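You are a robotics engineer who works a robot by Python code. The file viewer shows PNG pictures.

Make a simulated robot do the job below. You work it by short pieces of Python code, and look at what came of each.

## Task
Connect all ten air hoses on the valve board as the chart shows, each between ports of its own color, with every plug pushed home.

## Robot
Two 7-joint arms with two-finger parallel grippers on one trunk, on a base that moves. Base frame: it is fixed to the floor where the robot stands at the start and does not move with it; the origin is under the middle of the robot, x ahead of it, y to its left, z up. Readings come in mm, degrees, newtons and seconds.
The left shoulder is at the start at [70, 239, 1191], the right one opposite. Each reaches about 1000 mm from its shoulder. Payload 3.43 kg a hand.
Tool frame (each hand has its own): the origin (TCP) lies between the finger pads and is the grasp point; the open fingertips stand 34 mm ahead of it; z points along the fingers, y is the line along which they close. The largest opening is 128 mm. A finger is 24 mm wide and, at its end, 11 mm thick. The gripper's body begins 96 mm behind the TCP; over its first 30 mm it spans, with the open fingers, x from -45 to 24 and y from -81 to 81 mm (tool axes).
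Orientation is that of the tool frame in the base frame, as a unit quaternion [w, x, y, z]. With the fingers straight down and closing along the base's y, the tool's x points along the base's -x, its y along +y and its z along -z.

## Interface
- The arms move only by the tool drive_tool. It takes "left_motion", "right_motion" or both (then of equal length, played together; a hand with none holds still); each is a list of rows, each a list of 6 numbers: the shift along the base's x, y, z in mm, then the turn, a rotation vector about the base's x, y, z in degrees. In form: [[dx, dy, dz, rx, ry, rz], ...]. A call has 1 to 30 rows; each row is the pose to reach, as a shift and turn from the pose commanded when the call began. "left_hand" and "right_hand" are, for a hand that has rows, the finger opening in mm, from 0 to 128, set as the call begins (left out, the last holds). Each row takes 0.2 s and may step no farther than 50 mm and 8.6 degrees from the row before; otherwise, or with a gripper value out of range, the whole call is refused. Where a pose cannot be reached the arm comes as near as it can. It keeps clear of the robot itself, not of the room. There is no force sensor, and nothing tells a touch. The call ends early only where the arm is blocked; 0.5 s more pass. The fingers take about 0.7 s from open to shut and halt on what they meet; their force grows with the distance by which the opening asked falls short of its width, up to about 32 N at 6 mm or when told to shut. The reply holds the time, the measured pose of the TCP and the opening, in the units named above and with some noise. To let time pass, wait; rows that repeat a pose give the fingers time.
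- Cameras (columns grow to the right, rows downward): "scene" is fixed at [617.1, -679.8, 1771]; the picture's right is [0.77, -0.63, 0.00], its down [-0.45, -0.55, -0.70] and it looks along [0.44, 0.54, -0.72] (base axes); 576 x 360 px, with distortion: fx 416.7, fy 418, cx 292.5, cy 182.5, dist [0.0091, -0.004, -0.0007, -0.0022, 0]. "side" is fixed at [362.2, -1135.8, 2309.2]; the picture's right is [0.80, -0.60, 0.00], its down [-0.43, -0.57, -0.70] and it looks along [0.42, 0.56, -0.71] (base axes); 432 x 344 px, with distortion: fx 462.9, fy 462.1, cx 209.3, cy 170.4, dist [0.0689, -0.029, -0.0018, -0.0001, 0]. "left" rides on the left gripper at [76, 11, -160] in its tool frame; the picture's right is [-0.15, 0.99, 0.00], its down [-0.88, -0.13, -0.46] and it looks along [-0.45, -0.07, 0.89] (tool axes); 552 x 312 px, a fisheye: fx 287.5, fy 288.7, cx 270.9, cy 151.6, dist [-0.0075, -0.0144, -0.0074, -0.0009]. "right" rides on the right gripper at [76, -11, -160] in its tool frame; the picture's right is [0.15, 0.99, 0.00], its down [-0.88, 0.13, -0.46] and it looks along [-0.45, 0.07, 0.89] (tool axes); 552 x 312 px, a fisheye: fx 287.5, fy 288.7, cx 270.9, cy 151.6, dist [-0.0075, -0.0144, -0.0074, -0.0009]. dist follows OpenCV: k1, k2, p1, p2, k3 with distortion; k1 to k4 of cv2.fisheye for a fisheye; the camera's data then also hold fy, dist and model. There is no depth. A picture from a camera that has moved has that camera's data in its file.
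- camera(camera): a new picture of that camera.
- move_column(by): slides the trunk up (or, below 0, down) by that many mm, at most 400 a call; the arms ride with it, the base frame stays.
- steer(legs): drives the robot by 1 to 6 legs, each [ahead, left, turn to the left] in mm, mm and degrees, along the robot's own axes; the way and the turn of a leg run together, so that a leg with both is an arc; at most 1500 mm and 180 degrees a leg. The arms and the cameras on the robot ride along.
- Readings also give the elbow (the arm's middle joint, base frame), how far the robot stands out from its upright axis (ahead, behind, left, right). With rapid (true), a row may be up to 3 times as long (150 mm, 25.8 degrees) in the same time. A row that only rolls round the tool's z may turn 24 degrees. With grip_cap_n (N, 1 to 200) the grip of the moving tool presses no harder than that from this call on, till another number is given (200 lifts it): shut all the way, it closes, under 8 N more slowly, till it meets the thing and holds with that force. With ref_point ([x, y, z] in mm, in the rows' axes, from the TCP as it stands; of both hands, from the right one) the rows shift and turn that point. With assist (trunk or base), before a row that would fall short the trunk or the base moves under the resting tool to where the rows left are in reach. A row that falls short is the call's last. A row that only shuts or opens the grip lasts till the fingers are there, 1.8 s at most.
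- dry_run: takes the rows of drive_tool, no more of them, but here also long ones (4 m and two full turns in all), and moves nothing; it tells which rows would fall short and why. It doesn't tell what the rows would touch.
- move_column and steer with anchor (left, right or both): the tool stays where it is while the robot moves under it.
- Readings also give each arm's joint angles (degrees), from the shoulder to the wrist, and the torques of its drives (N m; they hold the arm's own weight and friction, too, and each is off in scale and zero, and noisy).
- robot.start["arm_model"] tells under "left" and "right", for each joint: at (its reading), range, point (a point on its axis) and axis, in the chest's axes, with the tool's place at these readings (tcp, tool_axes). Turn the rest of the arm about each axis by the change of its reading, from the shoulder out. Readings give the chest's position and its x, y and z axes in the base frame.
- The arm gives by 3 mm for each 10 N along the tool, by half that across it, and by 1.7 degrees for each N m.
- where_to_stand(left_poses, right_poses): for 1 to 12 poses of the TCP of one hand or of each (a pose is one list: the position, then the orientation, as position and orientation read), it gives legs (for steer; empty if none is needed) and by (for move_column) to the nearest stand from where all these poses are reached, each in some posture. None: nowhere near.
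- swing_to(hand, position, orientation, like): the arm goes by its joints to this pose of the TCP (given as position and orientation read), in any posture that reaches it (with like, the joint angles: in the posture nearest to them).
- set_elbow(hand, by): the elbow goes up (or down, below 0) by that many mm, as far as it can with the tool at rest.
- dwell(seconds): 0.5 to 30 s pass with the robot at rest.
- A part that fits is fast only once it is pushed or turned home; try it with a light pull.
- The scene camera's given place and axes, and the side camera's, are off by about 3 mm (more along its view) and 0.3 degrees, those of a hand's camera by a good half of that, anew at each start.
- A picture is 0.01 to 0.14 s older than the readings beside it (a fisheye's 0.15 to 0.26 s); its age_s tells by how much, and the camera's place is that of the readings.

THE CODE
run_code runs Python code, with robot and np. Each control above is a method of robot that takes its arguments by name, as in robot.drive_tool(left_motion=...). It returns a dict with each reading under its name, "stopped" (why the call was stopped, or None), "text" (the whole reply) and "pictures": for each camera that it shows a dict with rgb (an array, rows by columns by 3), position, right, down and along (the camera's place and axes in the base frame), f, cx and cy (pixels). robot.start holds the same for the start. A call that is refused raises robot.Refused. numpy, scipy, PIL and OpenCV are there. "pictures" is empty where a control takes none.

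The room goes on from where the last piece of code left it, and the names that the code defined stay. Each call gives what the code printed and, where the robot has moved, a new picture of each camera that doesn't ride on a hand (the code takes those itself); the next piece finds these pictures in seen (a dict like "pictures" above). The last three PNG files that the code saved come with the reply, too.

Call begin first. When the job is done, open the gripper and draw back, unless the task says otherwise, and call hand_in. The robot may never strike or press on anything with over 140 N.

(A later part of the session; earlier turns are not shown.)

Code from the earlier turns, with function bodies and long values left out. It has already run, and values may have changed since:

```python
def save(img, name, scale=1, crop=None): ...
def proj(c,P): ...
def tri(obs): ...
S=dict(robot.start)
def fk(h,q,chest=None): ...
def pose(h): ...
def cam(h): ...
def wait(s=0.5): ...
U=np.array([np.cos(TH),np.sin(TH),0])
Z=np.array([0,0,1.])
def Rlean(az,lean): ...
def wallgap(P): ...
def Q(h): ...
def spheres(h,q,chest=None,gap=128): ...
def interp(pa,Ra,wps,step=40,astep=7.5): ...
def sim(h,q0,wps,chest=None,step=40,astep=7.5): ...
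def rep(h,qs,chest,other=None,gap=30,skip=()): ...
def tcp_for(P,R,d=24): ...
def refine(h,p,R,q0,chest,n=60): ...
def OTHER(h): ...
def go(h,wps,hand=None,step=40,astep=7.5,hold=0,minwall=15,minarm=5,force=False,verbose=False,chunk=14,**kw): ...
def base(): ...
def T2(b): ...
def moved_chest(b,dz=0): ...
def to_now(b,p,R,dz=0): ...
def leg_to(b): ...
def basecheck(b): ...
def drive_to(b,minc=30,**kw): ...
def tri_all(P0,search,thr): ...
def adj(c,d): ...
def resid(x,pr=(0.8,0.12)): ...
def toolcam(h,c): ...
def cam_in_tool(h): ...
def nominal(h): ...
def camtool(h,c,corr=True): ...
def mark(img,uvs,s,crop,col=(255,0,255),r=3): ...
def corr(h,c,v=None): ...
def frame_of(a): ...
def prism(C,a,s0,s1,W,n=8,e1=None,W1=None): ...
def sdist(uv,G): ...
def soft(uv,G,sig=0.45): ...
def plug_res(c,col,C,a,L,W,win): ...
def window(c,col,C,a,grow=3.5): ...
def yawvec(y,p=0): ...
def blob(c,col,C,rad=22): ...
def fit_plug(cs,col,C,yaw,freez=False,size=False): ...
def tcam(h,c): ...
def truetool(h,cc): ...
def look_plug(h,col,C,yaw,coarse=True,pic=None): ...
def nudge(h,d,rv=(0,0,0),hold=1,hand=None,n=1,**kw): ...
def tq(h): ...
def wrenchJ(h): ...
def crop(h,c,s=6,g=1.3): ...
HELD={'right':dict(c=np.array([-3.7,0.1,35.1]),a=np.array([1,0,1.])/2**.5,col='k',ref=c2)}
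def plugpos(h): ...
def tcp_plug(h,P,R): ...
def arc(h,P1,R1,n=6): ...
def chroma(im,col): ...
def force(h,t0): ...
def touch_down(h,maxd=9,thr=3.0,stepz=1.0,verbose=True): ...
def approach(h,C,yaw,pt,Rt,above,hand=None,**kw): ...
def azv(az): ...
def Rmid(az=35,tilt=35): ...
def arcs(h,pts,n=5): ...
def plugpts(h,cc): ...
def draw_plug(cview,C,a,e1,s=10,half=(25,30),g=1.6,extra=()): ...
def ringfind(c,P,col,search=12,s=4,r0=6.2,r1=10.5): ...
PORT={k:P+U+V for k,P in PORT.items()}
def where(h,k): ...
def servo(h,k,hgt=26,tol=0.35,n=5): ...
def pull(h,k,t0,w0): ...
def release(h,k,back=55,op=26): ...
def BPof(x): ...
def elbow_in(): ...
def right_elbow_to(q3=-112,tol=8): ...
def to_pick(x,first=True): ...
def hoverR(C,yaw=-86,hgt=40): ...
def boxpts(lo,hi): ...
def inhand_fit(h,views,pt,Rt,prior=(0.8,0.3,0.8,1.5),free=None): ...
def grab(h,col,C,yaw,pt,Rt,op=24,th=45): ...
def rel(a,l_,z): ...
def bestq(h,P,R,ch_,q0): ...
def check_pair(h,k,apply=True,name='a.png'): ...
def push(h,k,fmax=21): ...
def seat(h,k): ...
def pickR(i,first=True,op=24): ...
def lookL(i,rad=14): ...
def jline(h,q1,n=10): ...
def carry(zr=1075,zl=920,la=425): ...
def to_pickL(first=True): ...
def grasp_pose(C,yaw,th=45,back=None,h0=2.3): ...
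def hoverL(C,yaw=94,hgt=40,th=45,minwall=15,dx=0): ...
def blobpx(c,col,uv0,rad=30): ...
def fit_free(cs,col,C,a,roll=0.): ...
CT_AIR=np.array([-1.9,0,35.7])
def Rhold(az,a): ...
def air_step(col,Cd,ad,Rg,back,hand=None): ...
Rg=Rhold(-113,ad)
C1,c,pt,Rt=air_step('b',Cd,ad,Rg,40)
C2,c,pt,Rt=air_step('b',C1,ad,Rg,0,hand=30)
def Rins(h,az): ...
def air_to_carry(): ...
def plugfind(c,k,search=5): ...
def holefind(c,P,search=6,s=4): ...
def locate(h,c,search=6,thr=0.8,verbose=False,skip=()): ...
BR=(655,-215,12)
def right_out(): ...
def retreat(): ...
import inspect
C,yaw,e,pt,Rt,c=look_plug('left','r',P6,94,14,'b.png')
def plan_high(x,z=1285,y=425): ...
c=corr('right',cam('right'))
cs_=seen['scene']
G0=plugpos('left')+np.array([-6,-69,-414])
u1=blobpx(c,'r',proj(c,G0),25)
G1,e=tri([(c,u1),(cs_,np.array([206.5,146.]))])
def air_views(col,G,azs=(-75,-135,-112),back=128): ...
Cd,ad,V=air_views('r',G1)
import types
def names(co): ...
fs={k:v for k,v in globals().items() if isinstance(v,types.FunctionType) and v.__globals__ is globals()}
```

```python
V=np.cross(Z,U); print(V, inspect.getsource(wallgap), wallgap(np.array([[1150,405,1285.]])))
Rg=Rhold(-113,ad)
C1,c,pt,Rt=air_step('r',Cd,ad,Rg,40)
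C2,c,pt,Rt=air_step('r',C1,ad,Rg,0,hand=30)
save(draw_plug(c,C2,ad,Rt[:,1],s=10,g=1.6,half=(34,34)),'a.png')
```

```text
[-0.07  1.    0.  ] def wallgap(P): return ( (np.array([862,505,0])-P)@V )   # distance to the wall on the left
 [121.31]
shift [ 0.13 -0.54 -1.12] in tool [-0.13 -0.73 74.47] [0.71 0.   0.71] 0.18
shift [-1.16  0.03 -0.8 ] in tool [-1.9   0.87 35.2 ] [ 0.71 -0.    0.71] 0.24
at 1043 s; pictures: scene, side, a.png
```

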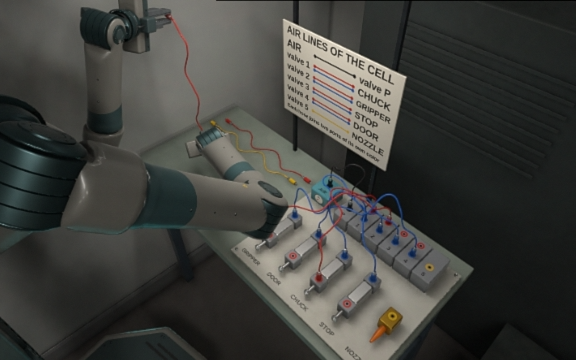

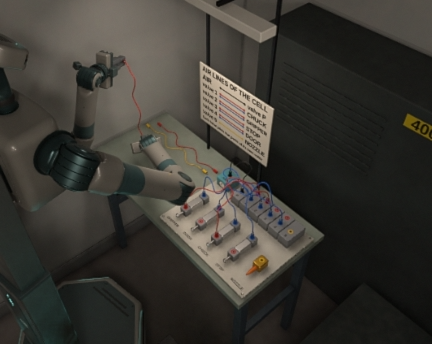

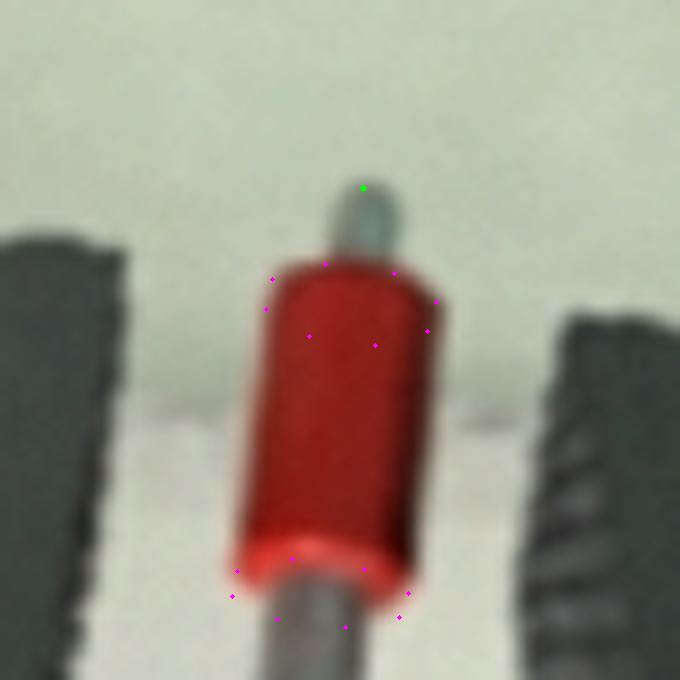

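```python
def air_close(col,C2,ad,pt,Rt):
    d=Rt[:,1]*((Rt.T@(C2-pt))[1]); 
    if np.linalg.norm(d)>0.6: nudge('right',d)
    nudge('right',[0,0,0],hand=0,hold=4); wait()
    a=Rt.T@ad; a[1]=0; a/=np.linalg.norm(a); c_=Rt.T@(C2-pt); c_[1]=0; c_=c_+0.6*a
    c2=cam('right'); HELD['right']=dict(c=c_,a=a,col=col,ref=c2)
    d,(c1,a1),e=inhand_fit('right',[tcam('right',c2)],np.zeros(3),np.eye(3),prior=(1.5,0.3,0.05,0.1))
    print('gap',S['right_finger_gap'],'held',c_,a,'check',d,round(e,2))
    save(draw_plug(tcam('right',c2),c_,a,np.array([0,1.,0]),s=10,g=1.5),'a.png')
air_close('r',C2,ad,pt,Rt)
```

```text
gap 11.9 held [-1.47  0.   35.62] [0.71 0.   0.71] check [-0.56 -0.83 -0.    0.01] 0.27
at 1045 s; pictures: scene, side, a.png
```

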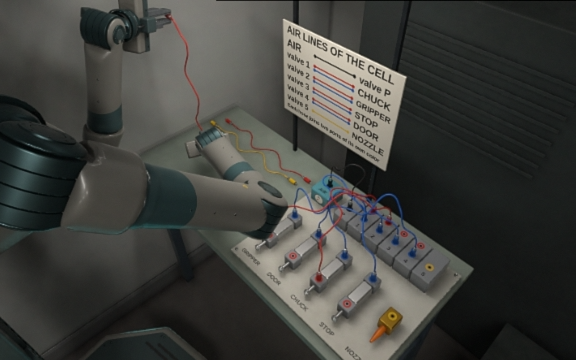

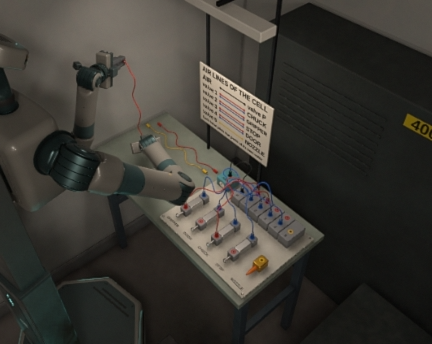

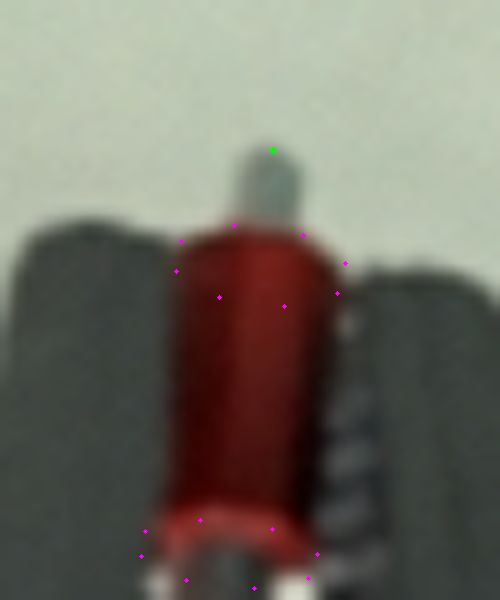

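```python
air_to_carry()
go('right',arcs('right',[(rel(490,-150,1105),None)]))
print(plugpos('left'),plugpos('right'),Q('left'),Q('right'),basecheck(BR))
wait(); save(np.vstack([cam('right')['rgb'],cam('left')['rgb']]),'b.png',2)
```

```text
left plan True [  4.  -3. -19. 133. -31. -83. -69.] {'marg': (4, 11)}
right plan True [ 69.  60. -92. 124.  87. -36. -25.] {'marg': (4, 20)}
left plan True [-24. -19.   4. 137.   8. -72. -34.] {'marg': (2, 4)}
right q [ 68.1  64.5 -89.9 124.   93.4 -37.9 -31.9] [882.4, -528.7, 1337.8]
[869.42 231.26 923.7 ] [ 985.09  -28.36 1106.55] [-23.9  -7.3  -4.6 135.9   5.3 -70.  -19.4] [ 70.7  65.4 -87.8 125.4  95.9 -40.8 -30.7] {}
at 1059 s; pictures: scene, side, b.png
```

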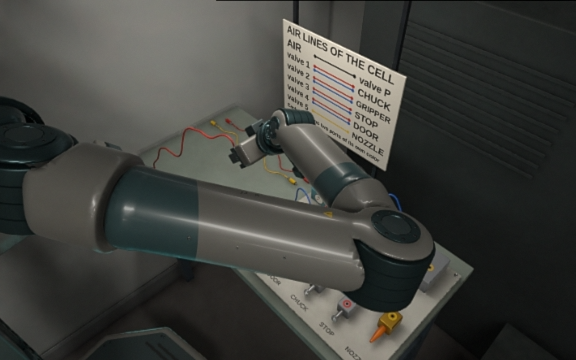

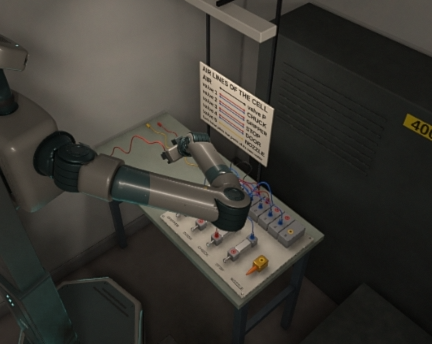

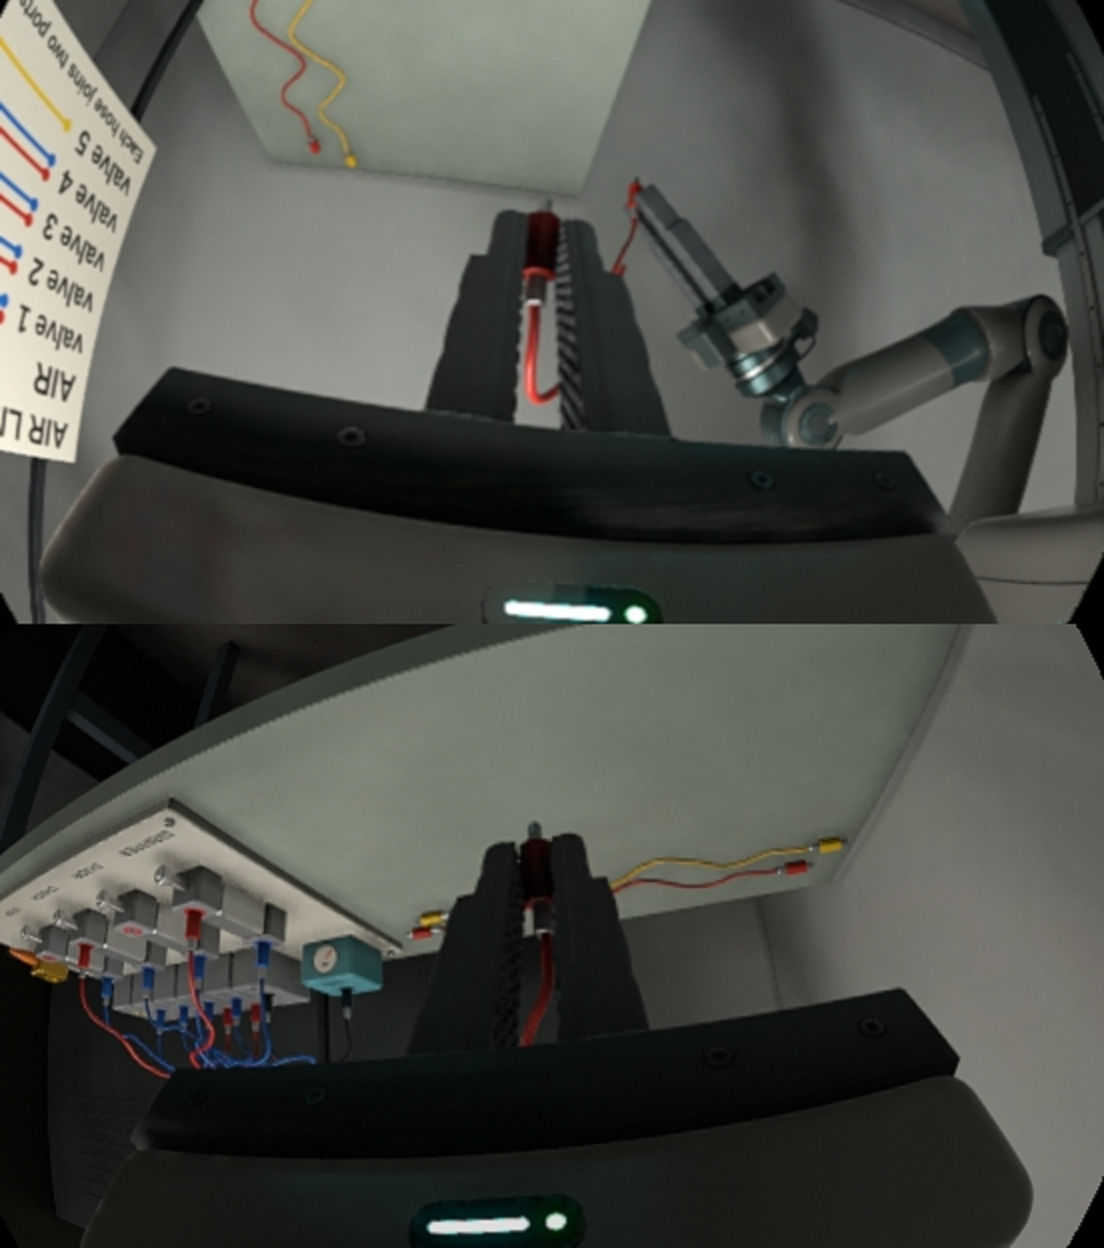

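```python
drive_to(BR); print(base(),plugpos('left'),plugpos('right'))
go('left',arcs('left',[([1075,-20,1000],Rins('left',165))]),verbose=True)
print(Q('left'))
wait(); save(np.vstack([cam('right')['rgb'],cam('left')['rgb']]),'b.png',2)
```

```text
[ 657.  -214.4   11.8] [1058.6     4.24  922.47] [1166.81 -259.83 1105.92]
left plan False [-15.  -9.  -8. 143.   4. -88. -20.] {'marg': (4, 1)}
Traceback (most recent call last):
  File "code127", line 2, in <module>
    go('left',arcs('left',[([1075,-20,1000],Rins('left',165))]),verbose=True)
    ~~^^^^^^^^^^^^^^^^^^^^^^^^^^^^^^^^^^^^^^^^^^^^^^^^^^^^^^^^^^^^^^^^^^^^^^^
  File "code27", line 22, in go
    if first or 'row' in d['text']: raise RuntimeError(d['text'])
                                    ^^^^^^^^^^^^^^^^^^^^^^^^^^^^^
RuntimeError: left hand would fall short: row 3 (row 3: joint 4 at its end (1 is at the shoulder); short by 6.0 mm and 0.0 degrees; the last pose is in reach with the trunk moved by -500.0 mm; with assist the robot looks for a place from which the rows are in reach)
at 1062 s; pictures: scene, side
```

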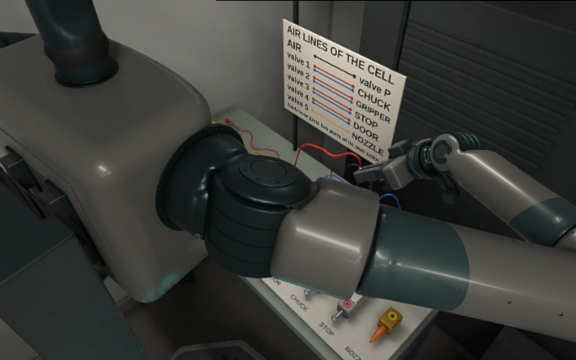

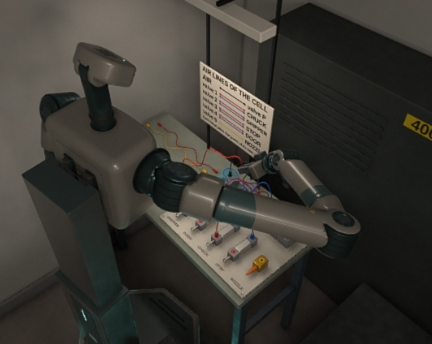

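```python
def tryp(h,pts):
    p0,R0_=pose(h); path=interp(p0,R0_,arcs(h,pts),40,7.5)
    pm,Rm,_,_=fk(h,Q(h)); off=pm-p0
    qs,ok=sim(h,Q(h),[(p+off,R) for p,R in path],None,200,30)
    w=rep(h,qs,None,Q(OTHER(h)),12); print(ok,np.round(qs[-1]),w)
tryp('left',[([1075,-30,975],Rins('left',165))])
tryp('left',[([1075,-30,975],Rins('left',165)),([1070,-130,990],Rins('left',160))])
tryp('left',[([1075,-30,975],Rins('left',165)),([1070,-130,990],Rins('left',160)),([1065,-210,1000],Rins('left',155))])
tryp('left',[([1075,-30,975],Rins('left',165)),([1070,-130,990],Rins('left',160)),([1065,-210,1000],Rins('left',155)),([1040,-330,990],Rins('left',150)),(PORT['STr']+Z*60,None),(PORT['STr']+Z*12,None)])
save(np.vstack([cam('right')['rgb'],cam('left')['rgb']]),'b.png',2)
```

```text
True [-18.  -9.  -9. 141.   3. -82. -20.] {'marg': (4, 3)}
True [-22. -16. -22. 140.  -8. -81. -22.] {'marg': (4, 3)}
True [-24. -20. -32. 137. -16. -80. -23.] {'marg': (4, 3)}
False [-26. -19. -42. 101. -27. -47.  -5.] {'marg': (2, 1), 'table': 78, 'board': 27}
at 1062 s; pictures: b.png
```

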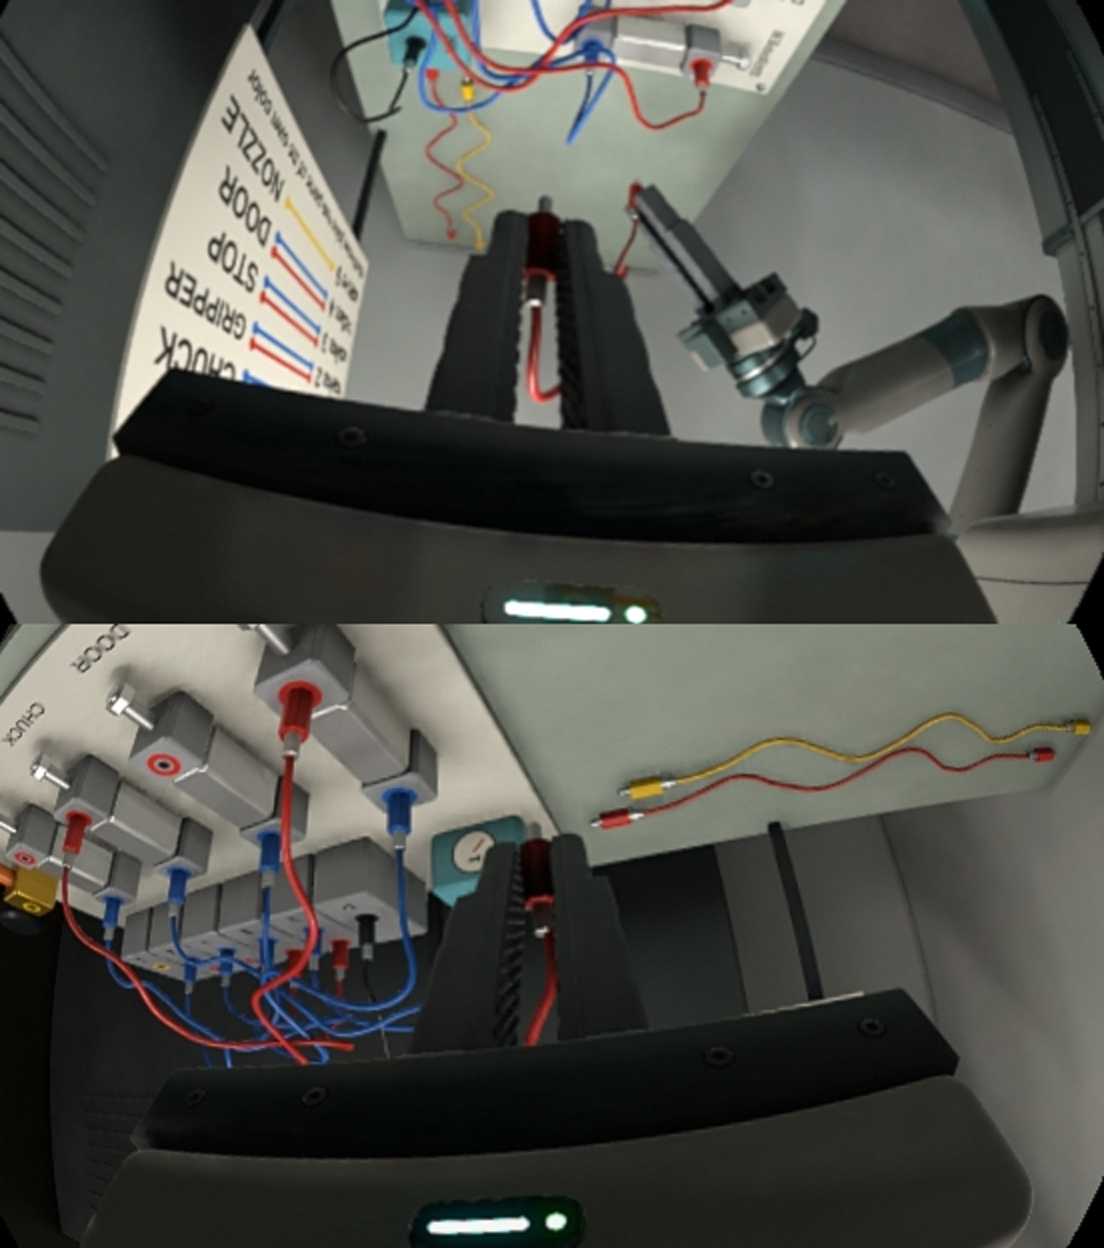

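```python
cR=corr('right',cam('right')); cL=corr('left',cam('left'))
def dens(pts,n=12):
    pts=np.array(pts,float); return np.concatenate([np.linspace(pts[i],pts[i+1],n,endpoint=False) for i in range(len(pts)-1)])
rp=dens([(701,95),(690,118),(660,128),(640,118),(628,90),(610,72),(560,73),(500,72),(460,55),(440,20)])/2
for q in [(290,760),(286,820),(290,870),(305,905),(315,935),(305,970),(275,988),(255,1005),(270,1030),(300,1060)]:
    uv=np.array([q[0],q[1]-624])/2
    res=[tri([(cL,uv),(cR,u)]) for u in rp]; es=np.array([sum(r_[1]) for r_ in res])
    idx=[i for i in range(1,len(es)-1) if es[i]<=es[i-1] and es[i]<=es[i+1] and es[i]<3]
    print(q,[np.round(res[i][0]).tolist() for i in idx])
```

```text
(290, 760) [[1024.0, -89.0, 865.0]]
(286, 820) [[1033.0, -94.0, 888.0]]
(290, 870) [[1045.0, -99.0, 904.0]]
(305, 905) [[1061.0, -100.0, 914.0]]
(315, 935) [[1084.0, -110.0, 919.0], [1122.0, -135.0, 904.0]]
(305, 970) [[1133.0, -150.0, 919.0]]
(275, 988) [[1088.0, -136.0, 941.0], [1096.0, -142.0, 939.0], [1125.0, -165.0, 930.0]]
(255, 1005) [[1082.0, -144.0, 950.0], [1109.0, -167.0, 943.0]]
(270, 1030) [[1144.0, -183.0, 950.0]]
(300, 1060) [[1184.0, -189.0, 964.0]]
at 1062 s; pictures: none, as the robot has not moved
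```

```python
go('left',arcs('left',[([1070,-30,972],Rins('left',165)),([1062,-130,985],Rins('left',160))]),verbose=True,step=25)
go('right',arcs('right',[([1270,-350,1105],Rins('right',-70))]),verbose=True,step=25)
go('left',arcs('left',[([1065,-210,992],Rins('left',155))]),verbose=True,step=25)
go('right',arcs('right',[(PORT['r3']+np.array([20,-45,235]),Rins('right',-60))]),verbose=True,step=25)
go('right',arcs('right',[(PORT['r3']+np.array([25,-45,110]),None)]),verbose=True,step=20)
wait(); save(np.vstack([cam('right')['rgb'],cam('left')['rgb']]),'b.png',2)
print(plugpos('left'),plugpos('right'))
```

```text
left plan True [-23. -16. -22. 141.  -8. -80. -22.] {'marg': (4, 2)}
right plan True [ 72.  59. -82.  90. 126. -72. -82.] {'marg': (4, 24)}
left plan True [-19. -12. -37. 136. -15. -81. -12.] {'marg': (4, 4)}
right plan True [  72.   48.  -81.   64.  126.  -88. -101.] {'marg': (6, 27)}
right plan True [  63.   40.  -81.   49.  124.  -85. -114.] {'marg': (6, 27)}
[1062.06 -208.06  992.7 ] [1332.39 -381.78  950.66]
at 1072 s; pictures: scene, side, b.png
```

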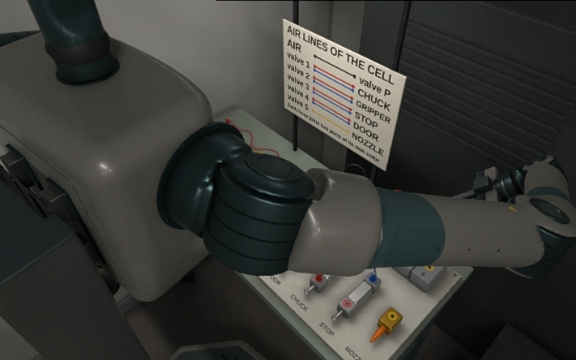

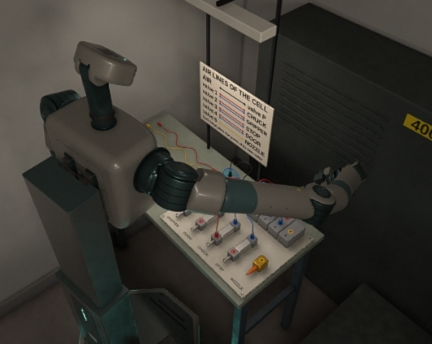

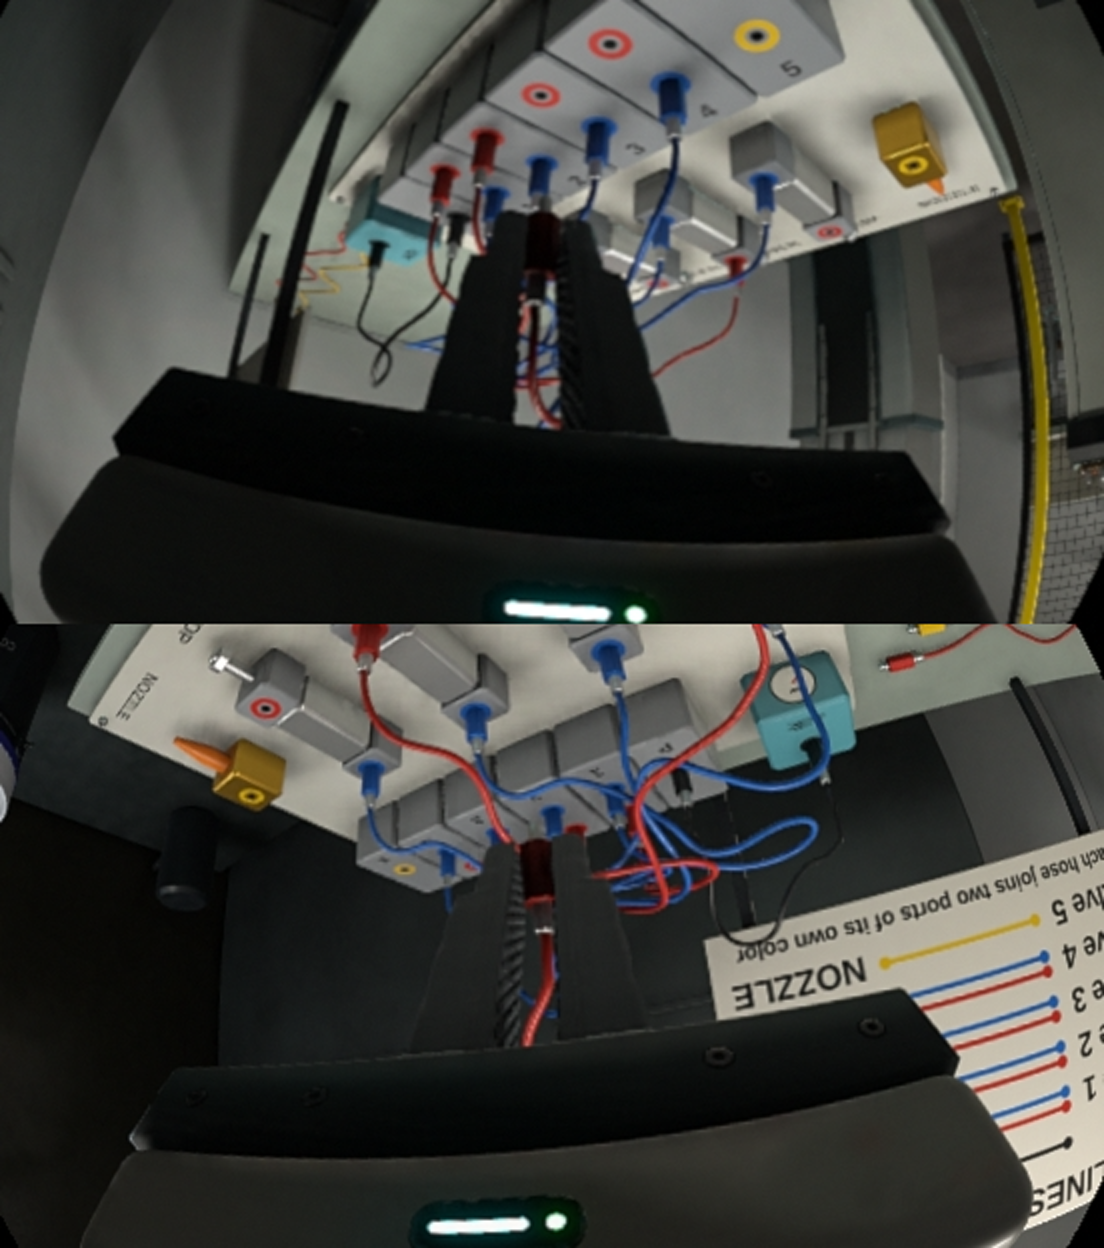

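```python
go('right',arcs('right',[(PORT['r3']+np.array([8,-15,62]),None),(PORT['r3']+Z*42,None)]),step=20,verbose=True)
wait(); servo('right','r3',32,tol=0.8); check_pair('right','r3')
```

```text
right plan True [  58.   36.  -83.   47.  124.  -78. -115.] {'marg': (6, 32), 'board': 72}
servo 1 [ 0.12  0.33 32.15] rings 9
in-hand change [-0.83  0.1   0.48  3.49] res 0.65 rings 9 2 dist 530
plug [ 0.15  0.26 32.16] [ 0.  0. -1.]
at 1076 s; pictures: scene, side, a.png, b.png
```

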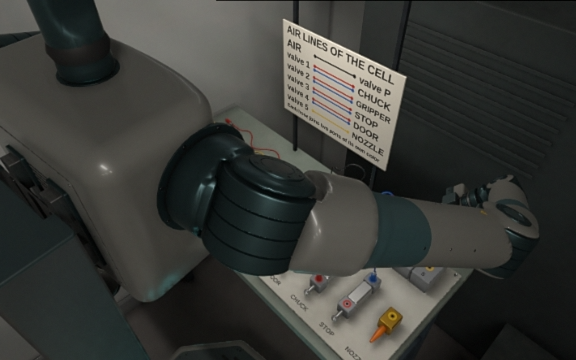

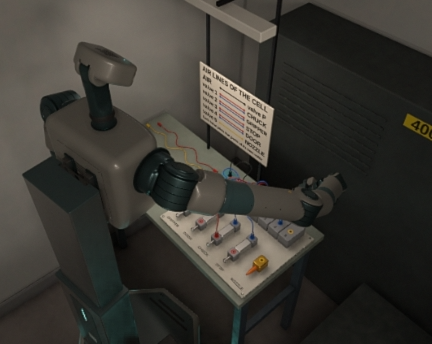

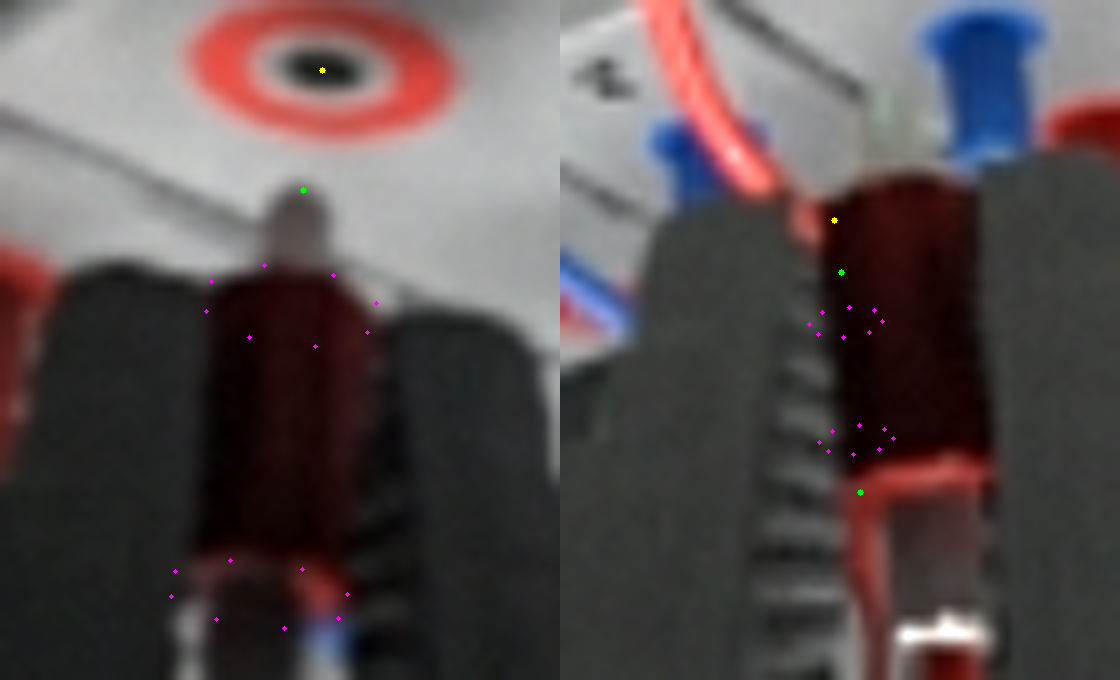

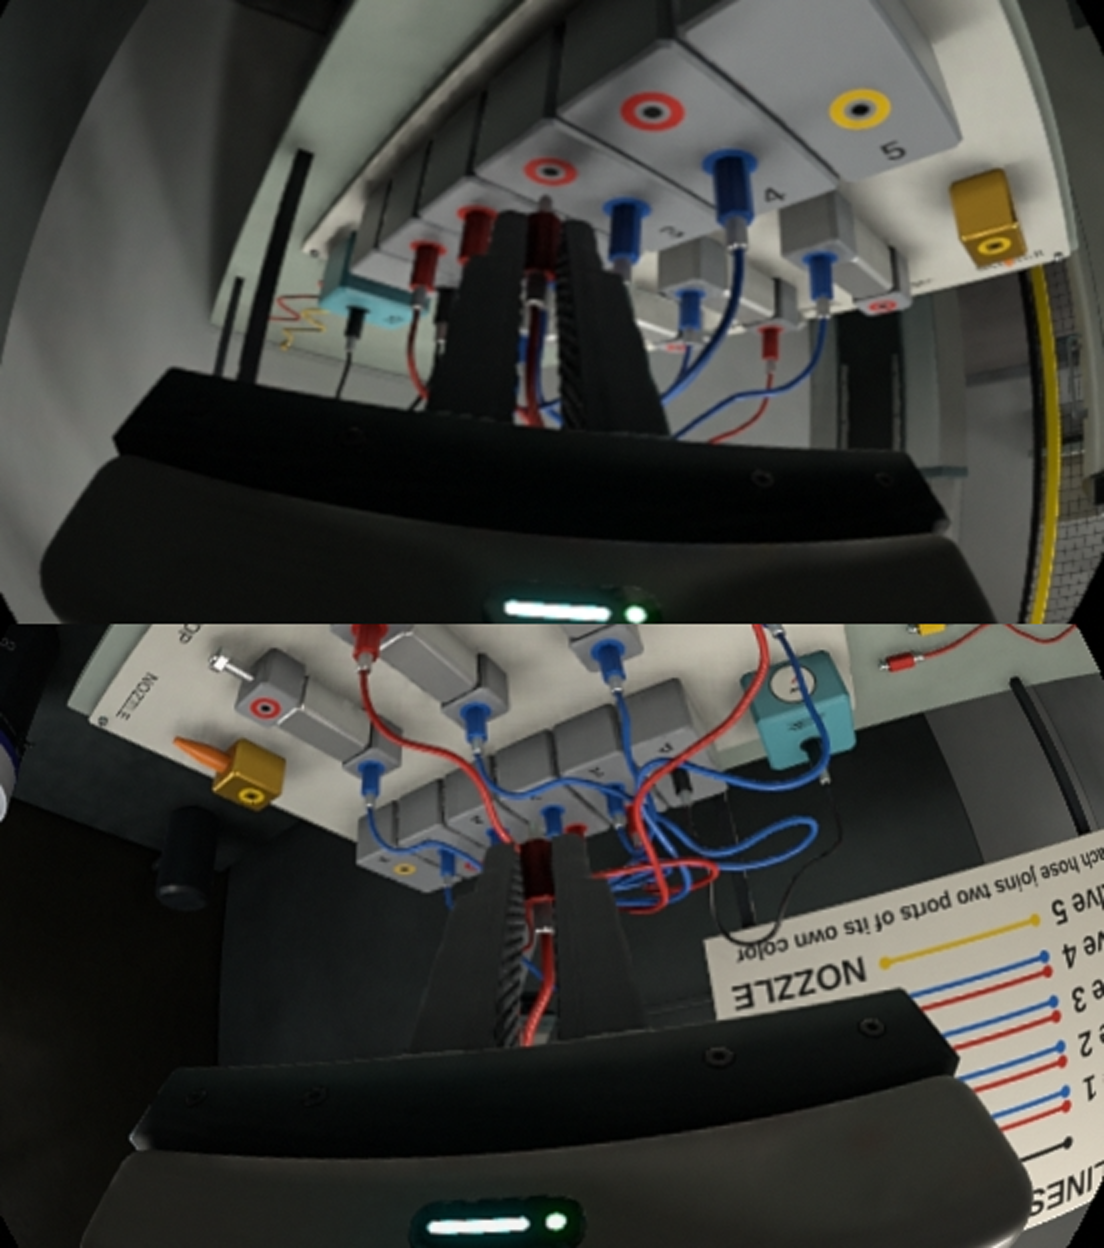

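```python
seat('right','r3')
```

```text
servo 2 [-0.12  0.17 26.17] rings 8
push 24.1/1 21.2/1 20.6/3 19.8/5 19.1/6 18.2/7 17.7/9 16.9/11 15.4/10 13.6/10 12.5/10 12.4/14 12.4/16 12.4/19 12.4/24
end [ 0.14 -0.63 12.37] [-0.99 -2.34 23.62] rings 7
pull [ 1.99  3.66 -3.42] height 12.48 was 12.37
r3 SEATED
at 1092 s; pictures: scene, side, c.png
```

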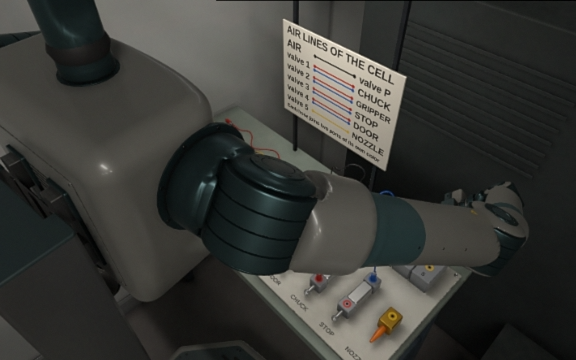

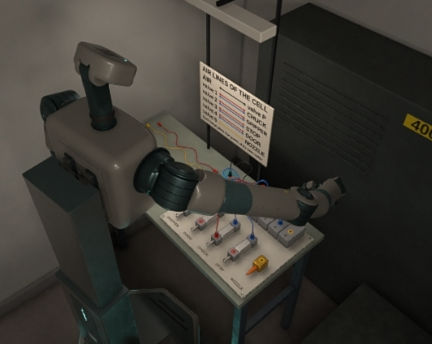

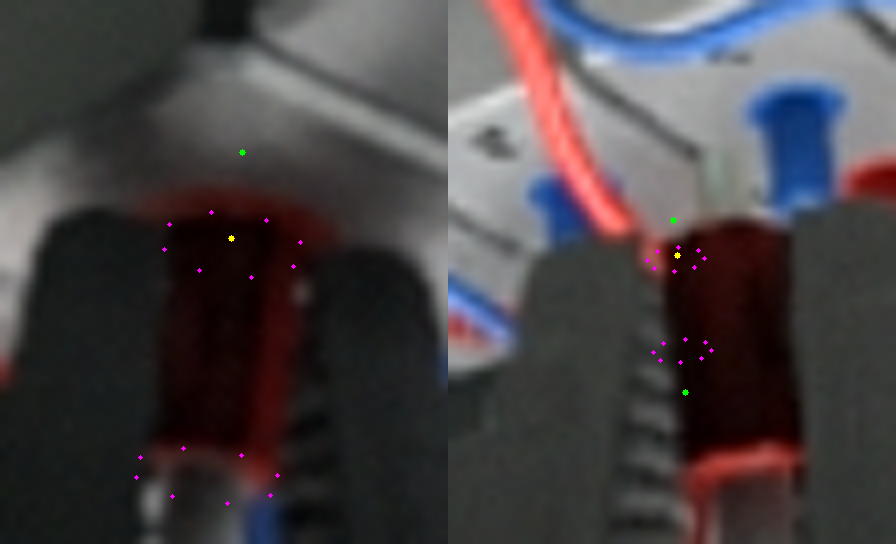

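```python
release('right','r3',back=70,op=22); wait()
c=cam('right'); cc=locate('right',c,skip=['r3','r2'],verbose=True)
save(np.hstack([draw_plug(cc,PORT[k]+Z*11.5,-Z,pose('right')[1][:,1],extra=[PORT[k]],s=10,g=1.6,half=(24,34)) for k in ('r2','r3')]),'a.png')
right_out()
print(Q('left'),base())
tryp('left',[([1045,-330,985],Rins('left',150)),(PORT['STr']+Z*60,None),(PORT['STr']+Z*12,None)])
tryp('left',[([1045,-330,985],Rins('left',140)),(PORT['STr']+Z*60,None),(PORT['STr']+Z*12,None)])
tryp('left',[([1045,-330,985],Rins('left',160)),(PORT['STr']+Z*60,None),(PORT['STr']+Z*12,None)])
```

```text
right pnp [-0.31  0.03  1.53 -0.   -0.02 -0.05] {'r1*': [-0.3, -0.7], 'b3*': [-0.2, 0.6], 'r4': [0.2, 0.1], 'b4*': [-0.6, -0.1], 'y5': [-0.1, -0.0], 'STb*': [0.1, 0.1], 'NOZ': [0.1, -0.1]}
right plan True [ 59.  87. -79. 111. 123. -52. -73.] {'marg': (6, 24)}
[-14.7  -6.2 -40.8 136.4 -14.2 -82.9  -3.6] [ 656.9 -214.4   11.8]
True [-18. -12. -51. 101. -28. -54.  10.] {'marg': (2, 9), 'table': 76, 'board': 25}
True [-14.  -8. -51. 103. -15. -56.  -1.] {'marg': (4, 9), 'table': 76, 'board': 25}
True [-21. -16. -51.  98. -41. -53.  22.] {'marg': (2, 5), 'table': 76, 'board': 25}
at 1099 s; pictures: scene, side, a.png
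```

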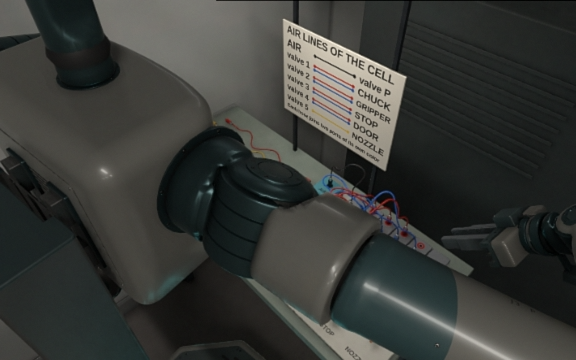

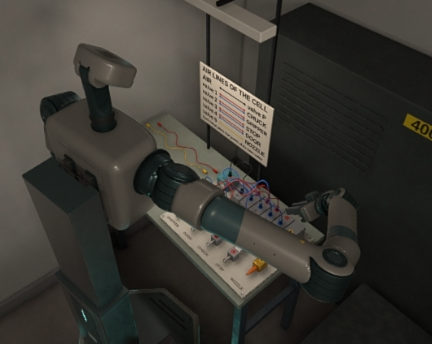

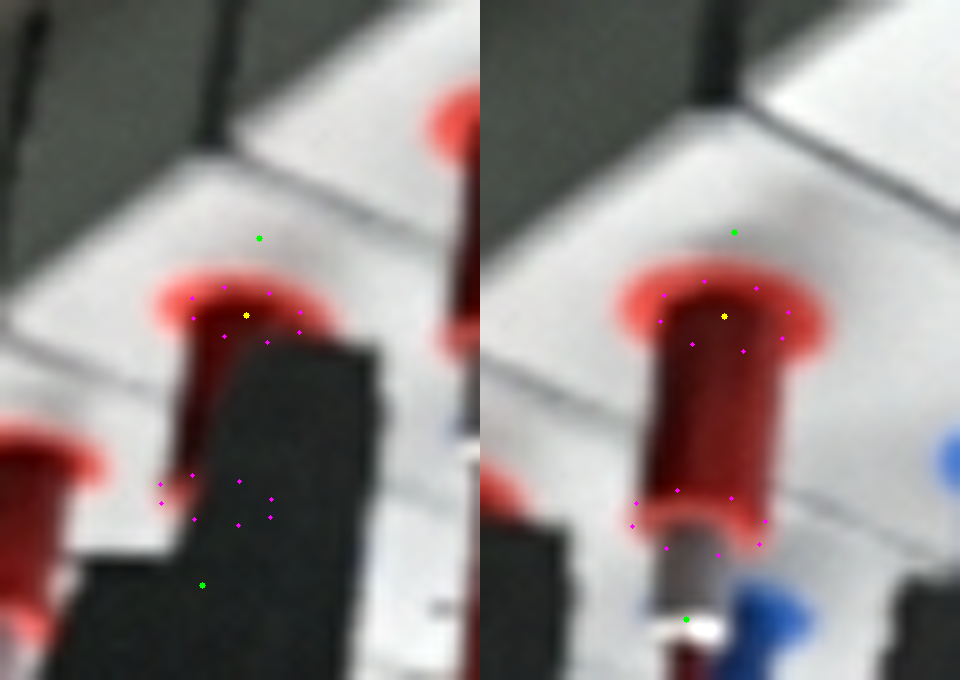

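```python
go('right',[([1110,-545,985],Rlean(-90,42))],hand=110,verbose=True)
go('left',arcs('left',[([1050,-290,992],Rins('left',155)),([1043,-360,965],None)]),step=20,verbose=True); wait()
save(np.vstack([cam('right')['rgb'],cam('left')['rgb']]),'c.png',2)
go('left',arcs('left',[(PORT['STr']+Z*90,None),(PORT['STr']+Z*45,None)]),step=15,verbose=True); wait()
servo('left','STr',32,tol=0.8); check_pair('left','STr')
```

```text
right plan True [ 49.  87. -91. 109. 129. -40. -96.] {'marg': (4, 33)}
left plan True [-21. -17. -55. 118. -34. -72.   5.] {'marg': (2, 6)}
left plan True [ -3.  -5. -70. 104. -30. -71.  36.] {'marg': (2, 16), 'board': 58}
servo 1 [-0.65 -0.22 32.25] rings 7
in-hand change [0.   0.54 0.45 2.29] res 0.31 rings 7 4 dist 405
plug [-0.56 -0.22 32.2 ] [-0.  0. -1.]
at 1108 s; pictures: scene, side, c.png, a.png, b.png
```

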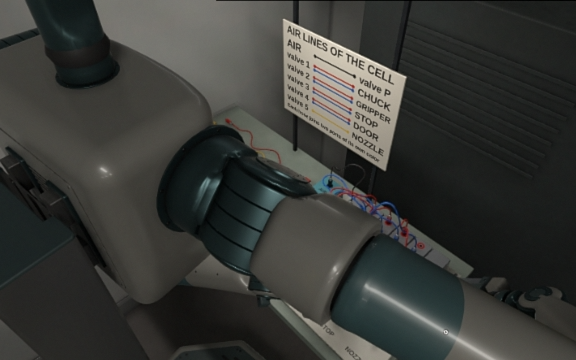

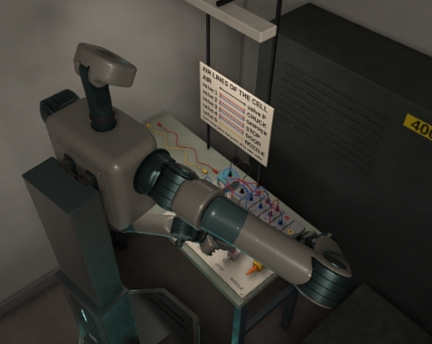

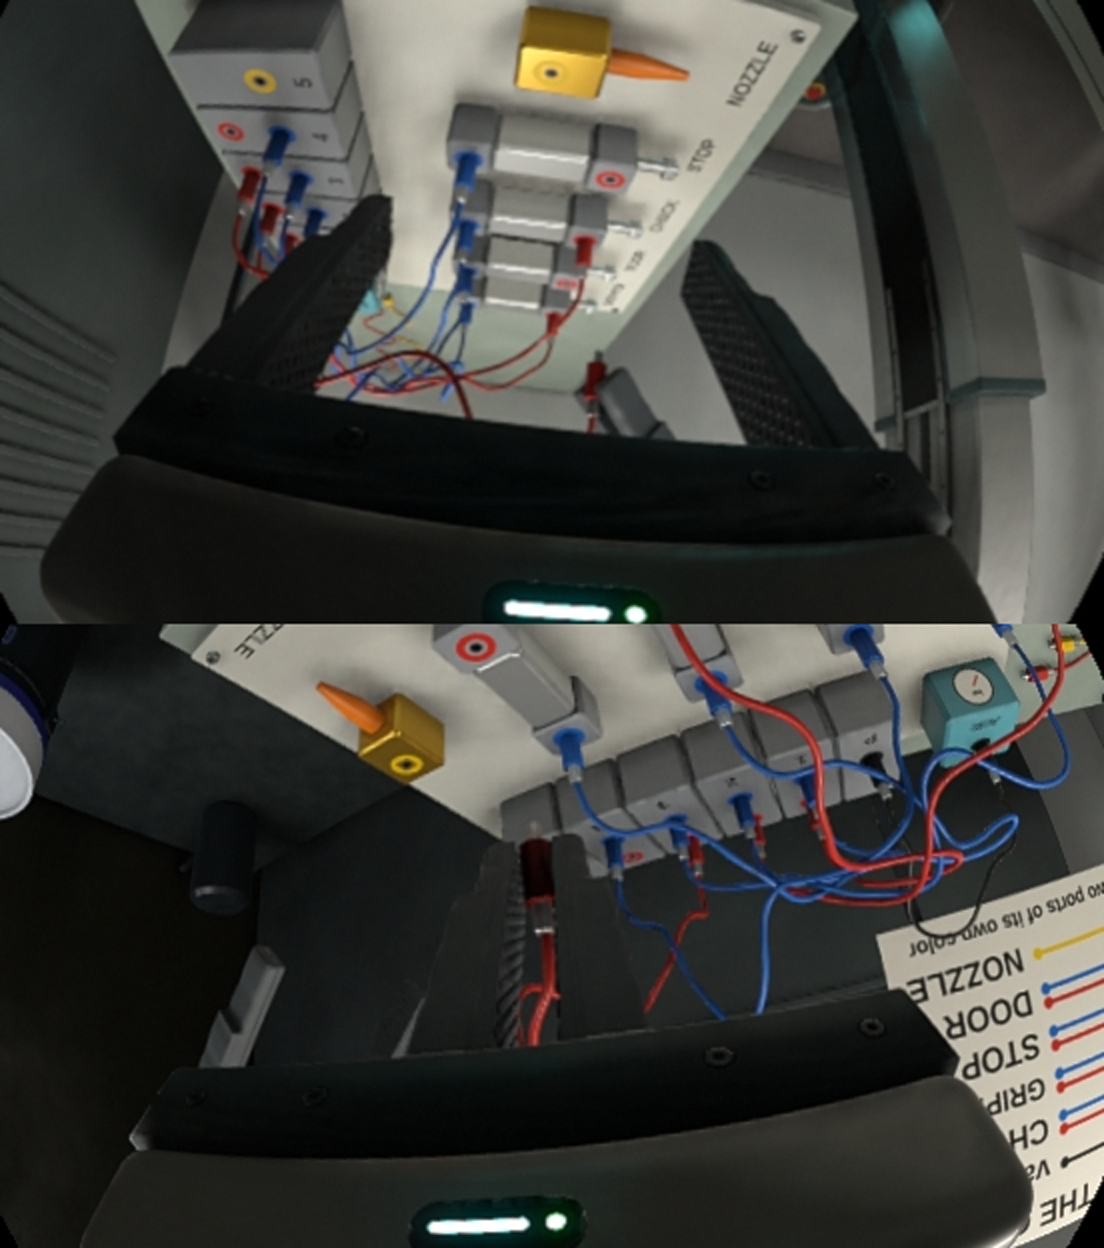

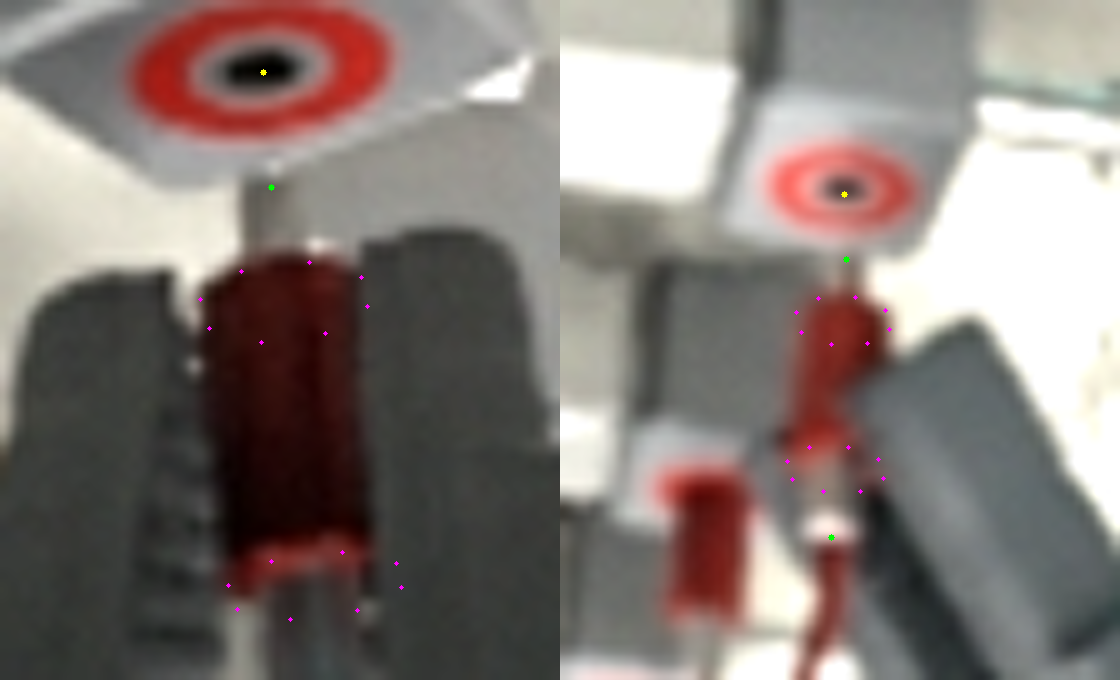

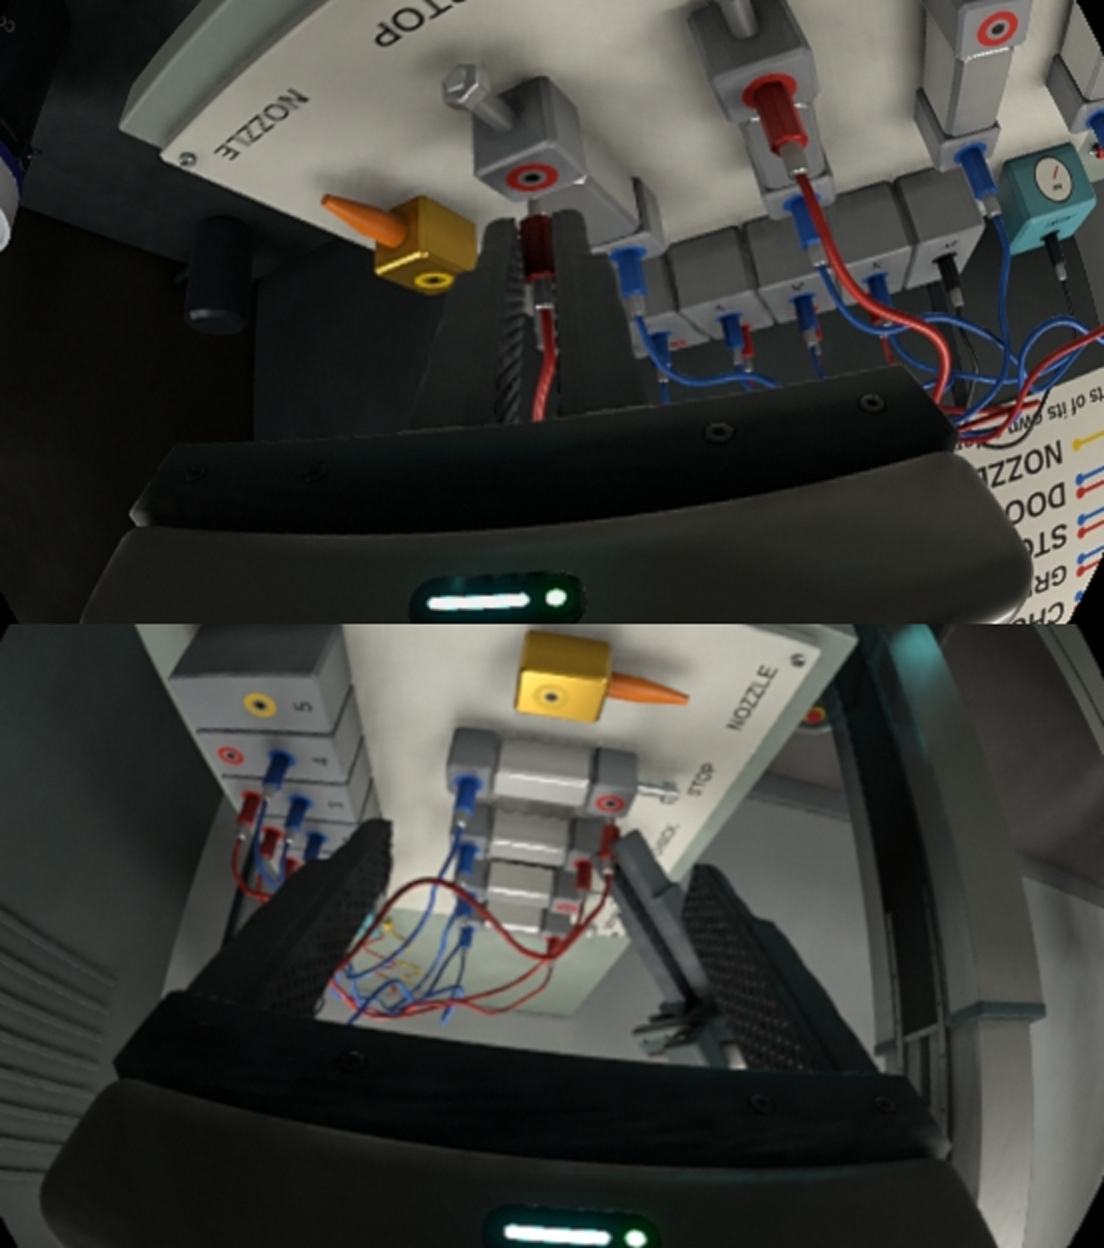

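```python
seat('left','STr')
```

```text
servo 1 [ 0.12 -0.22 25.49] rings 8
push 24.0/0 21.4/0 20.4/1 19.4/3 18.5/3 17.9/5 17.4/7 16.8/11 16.2/12 15.9/12 12.9/10 11.9/9 11.8/12 11.9/14 11.8/19 11.9/22
end [ 0.26 -0.2  11.87] [-3.2   3.63 22.42] rings 8
pull [ 3.7  -4.31 -3.77] height 11.77 was 11.87
STr SEATED
at 1123 s; pictures: scene, side, c.png
```

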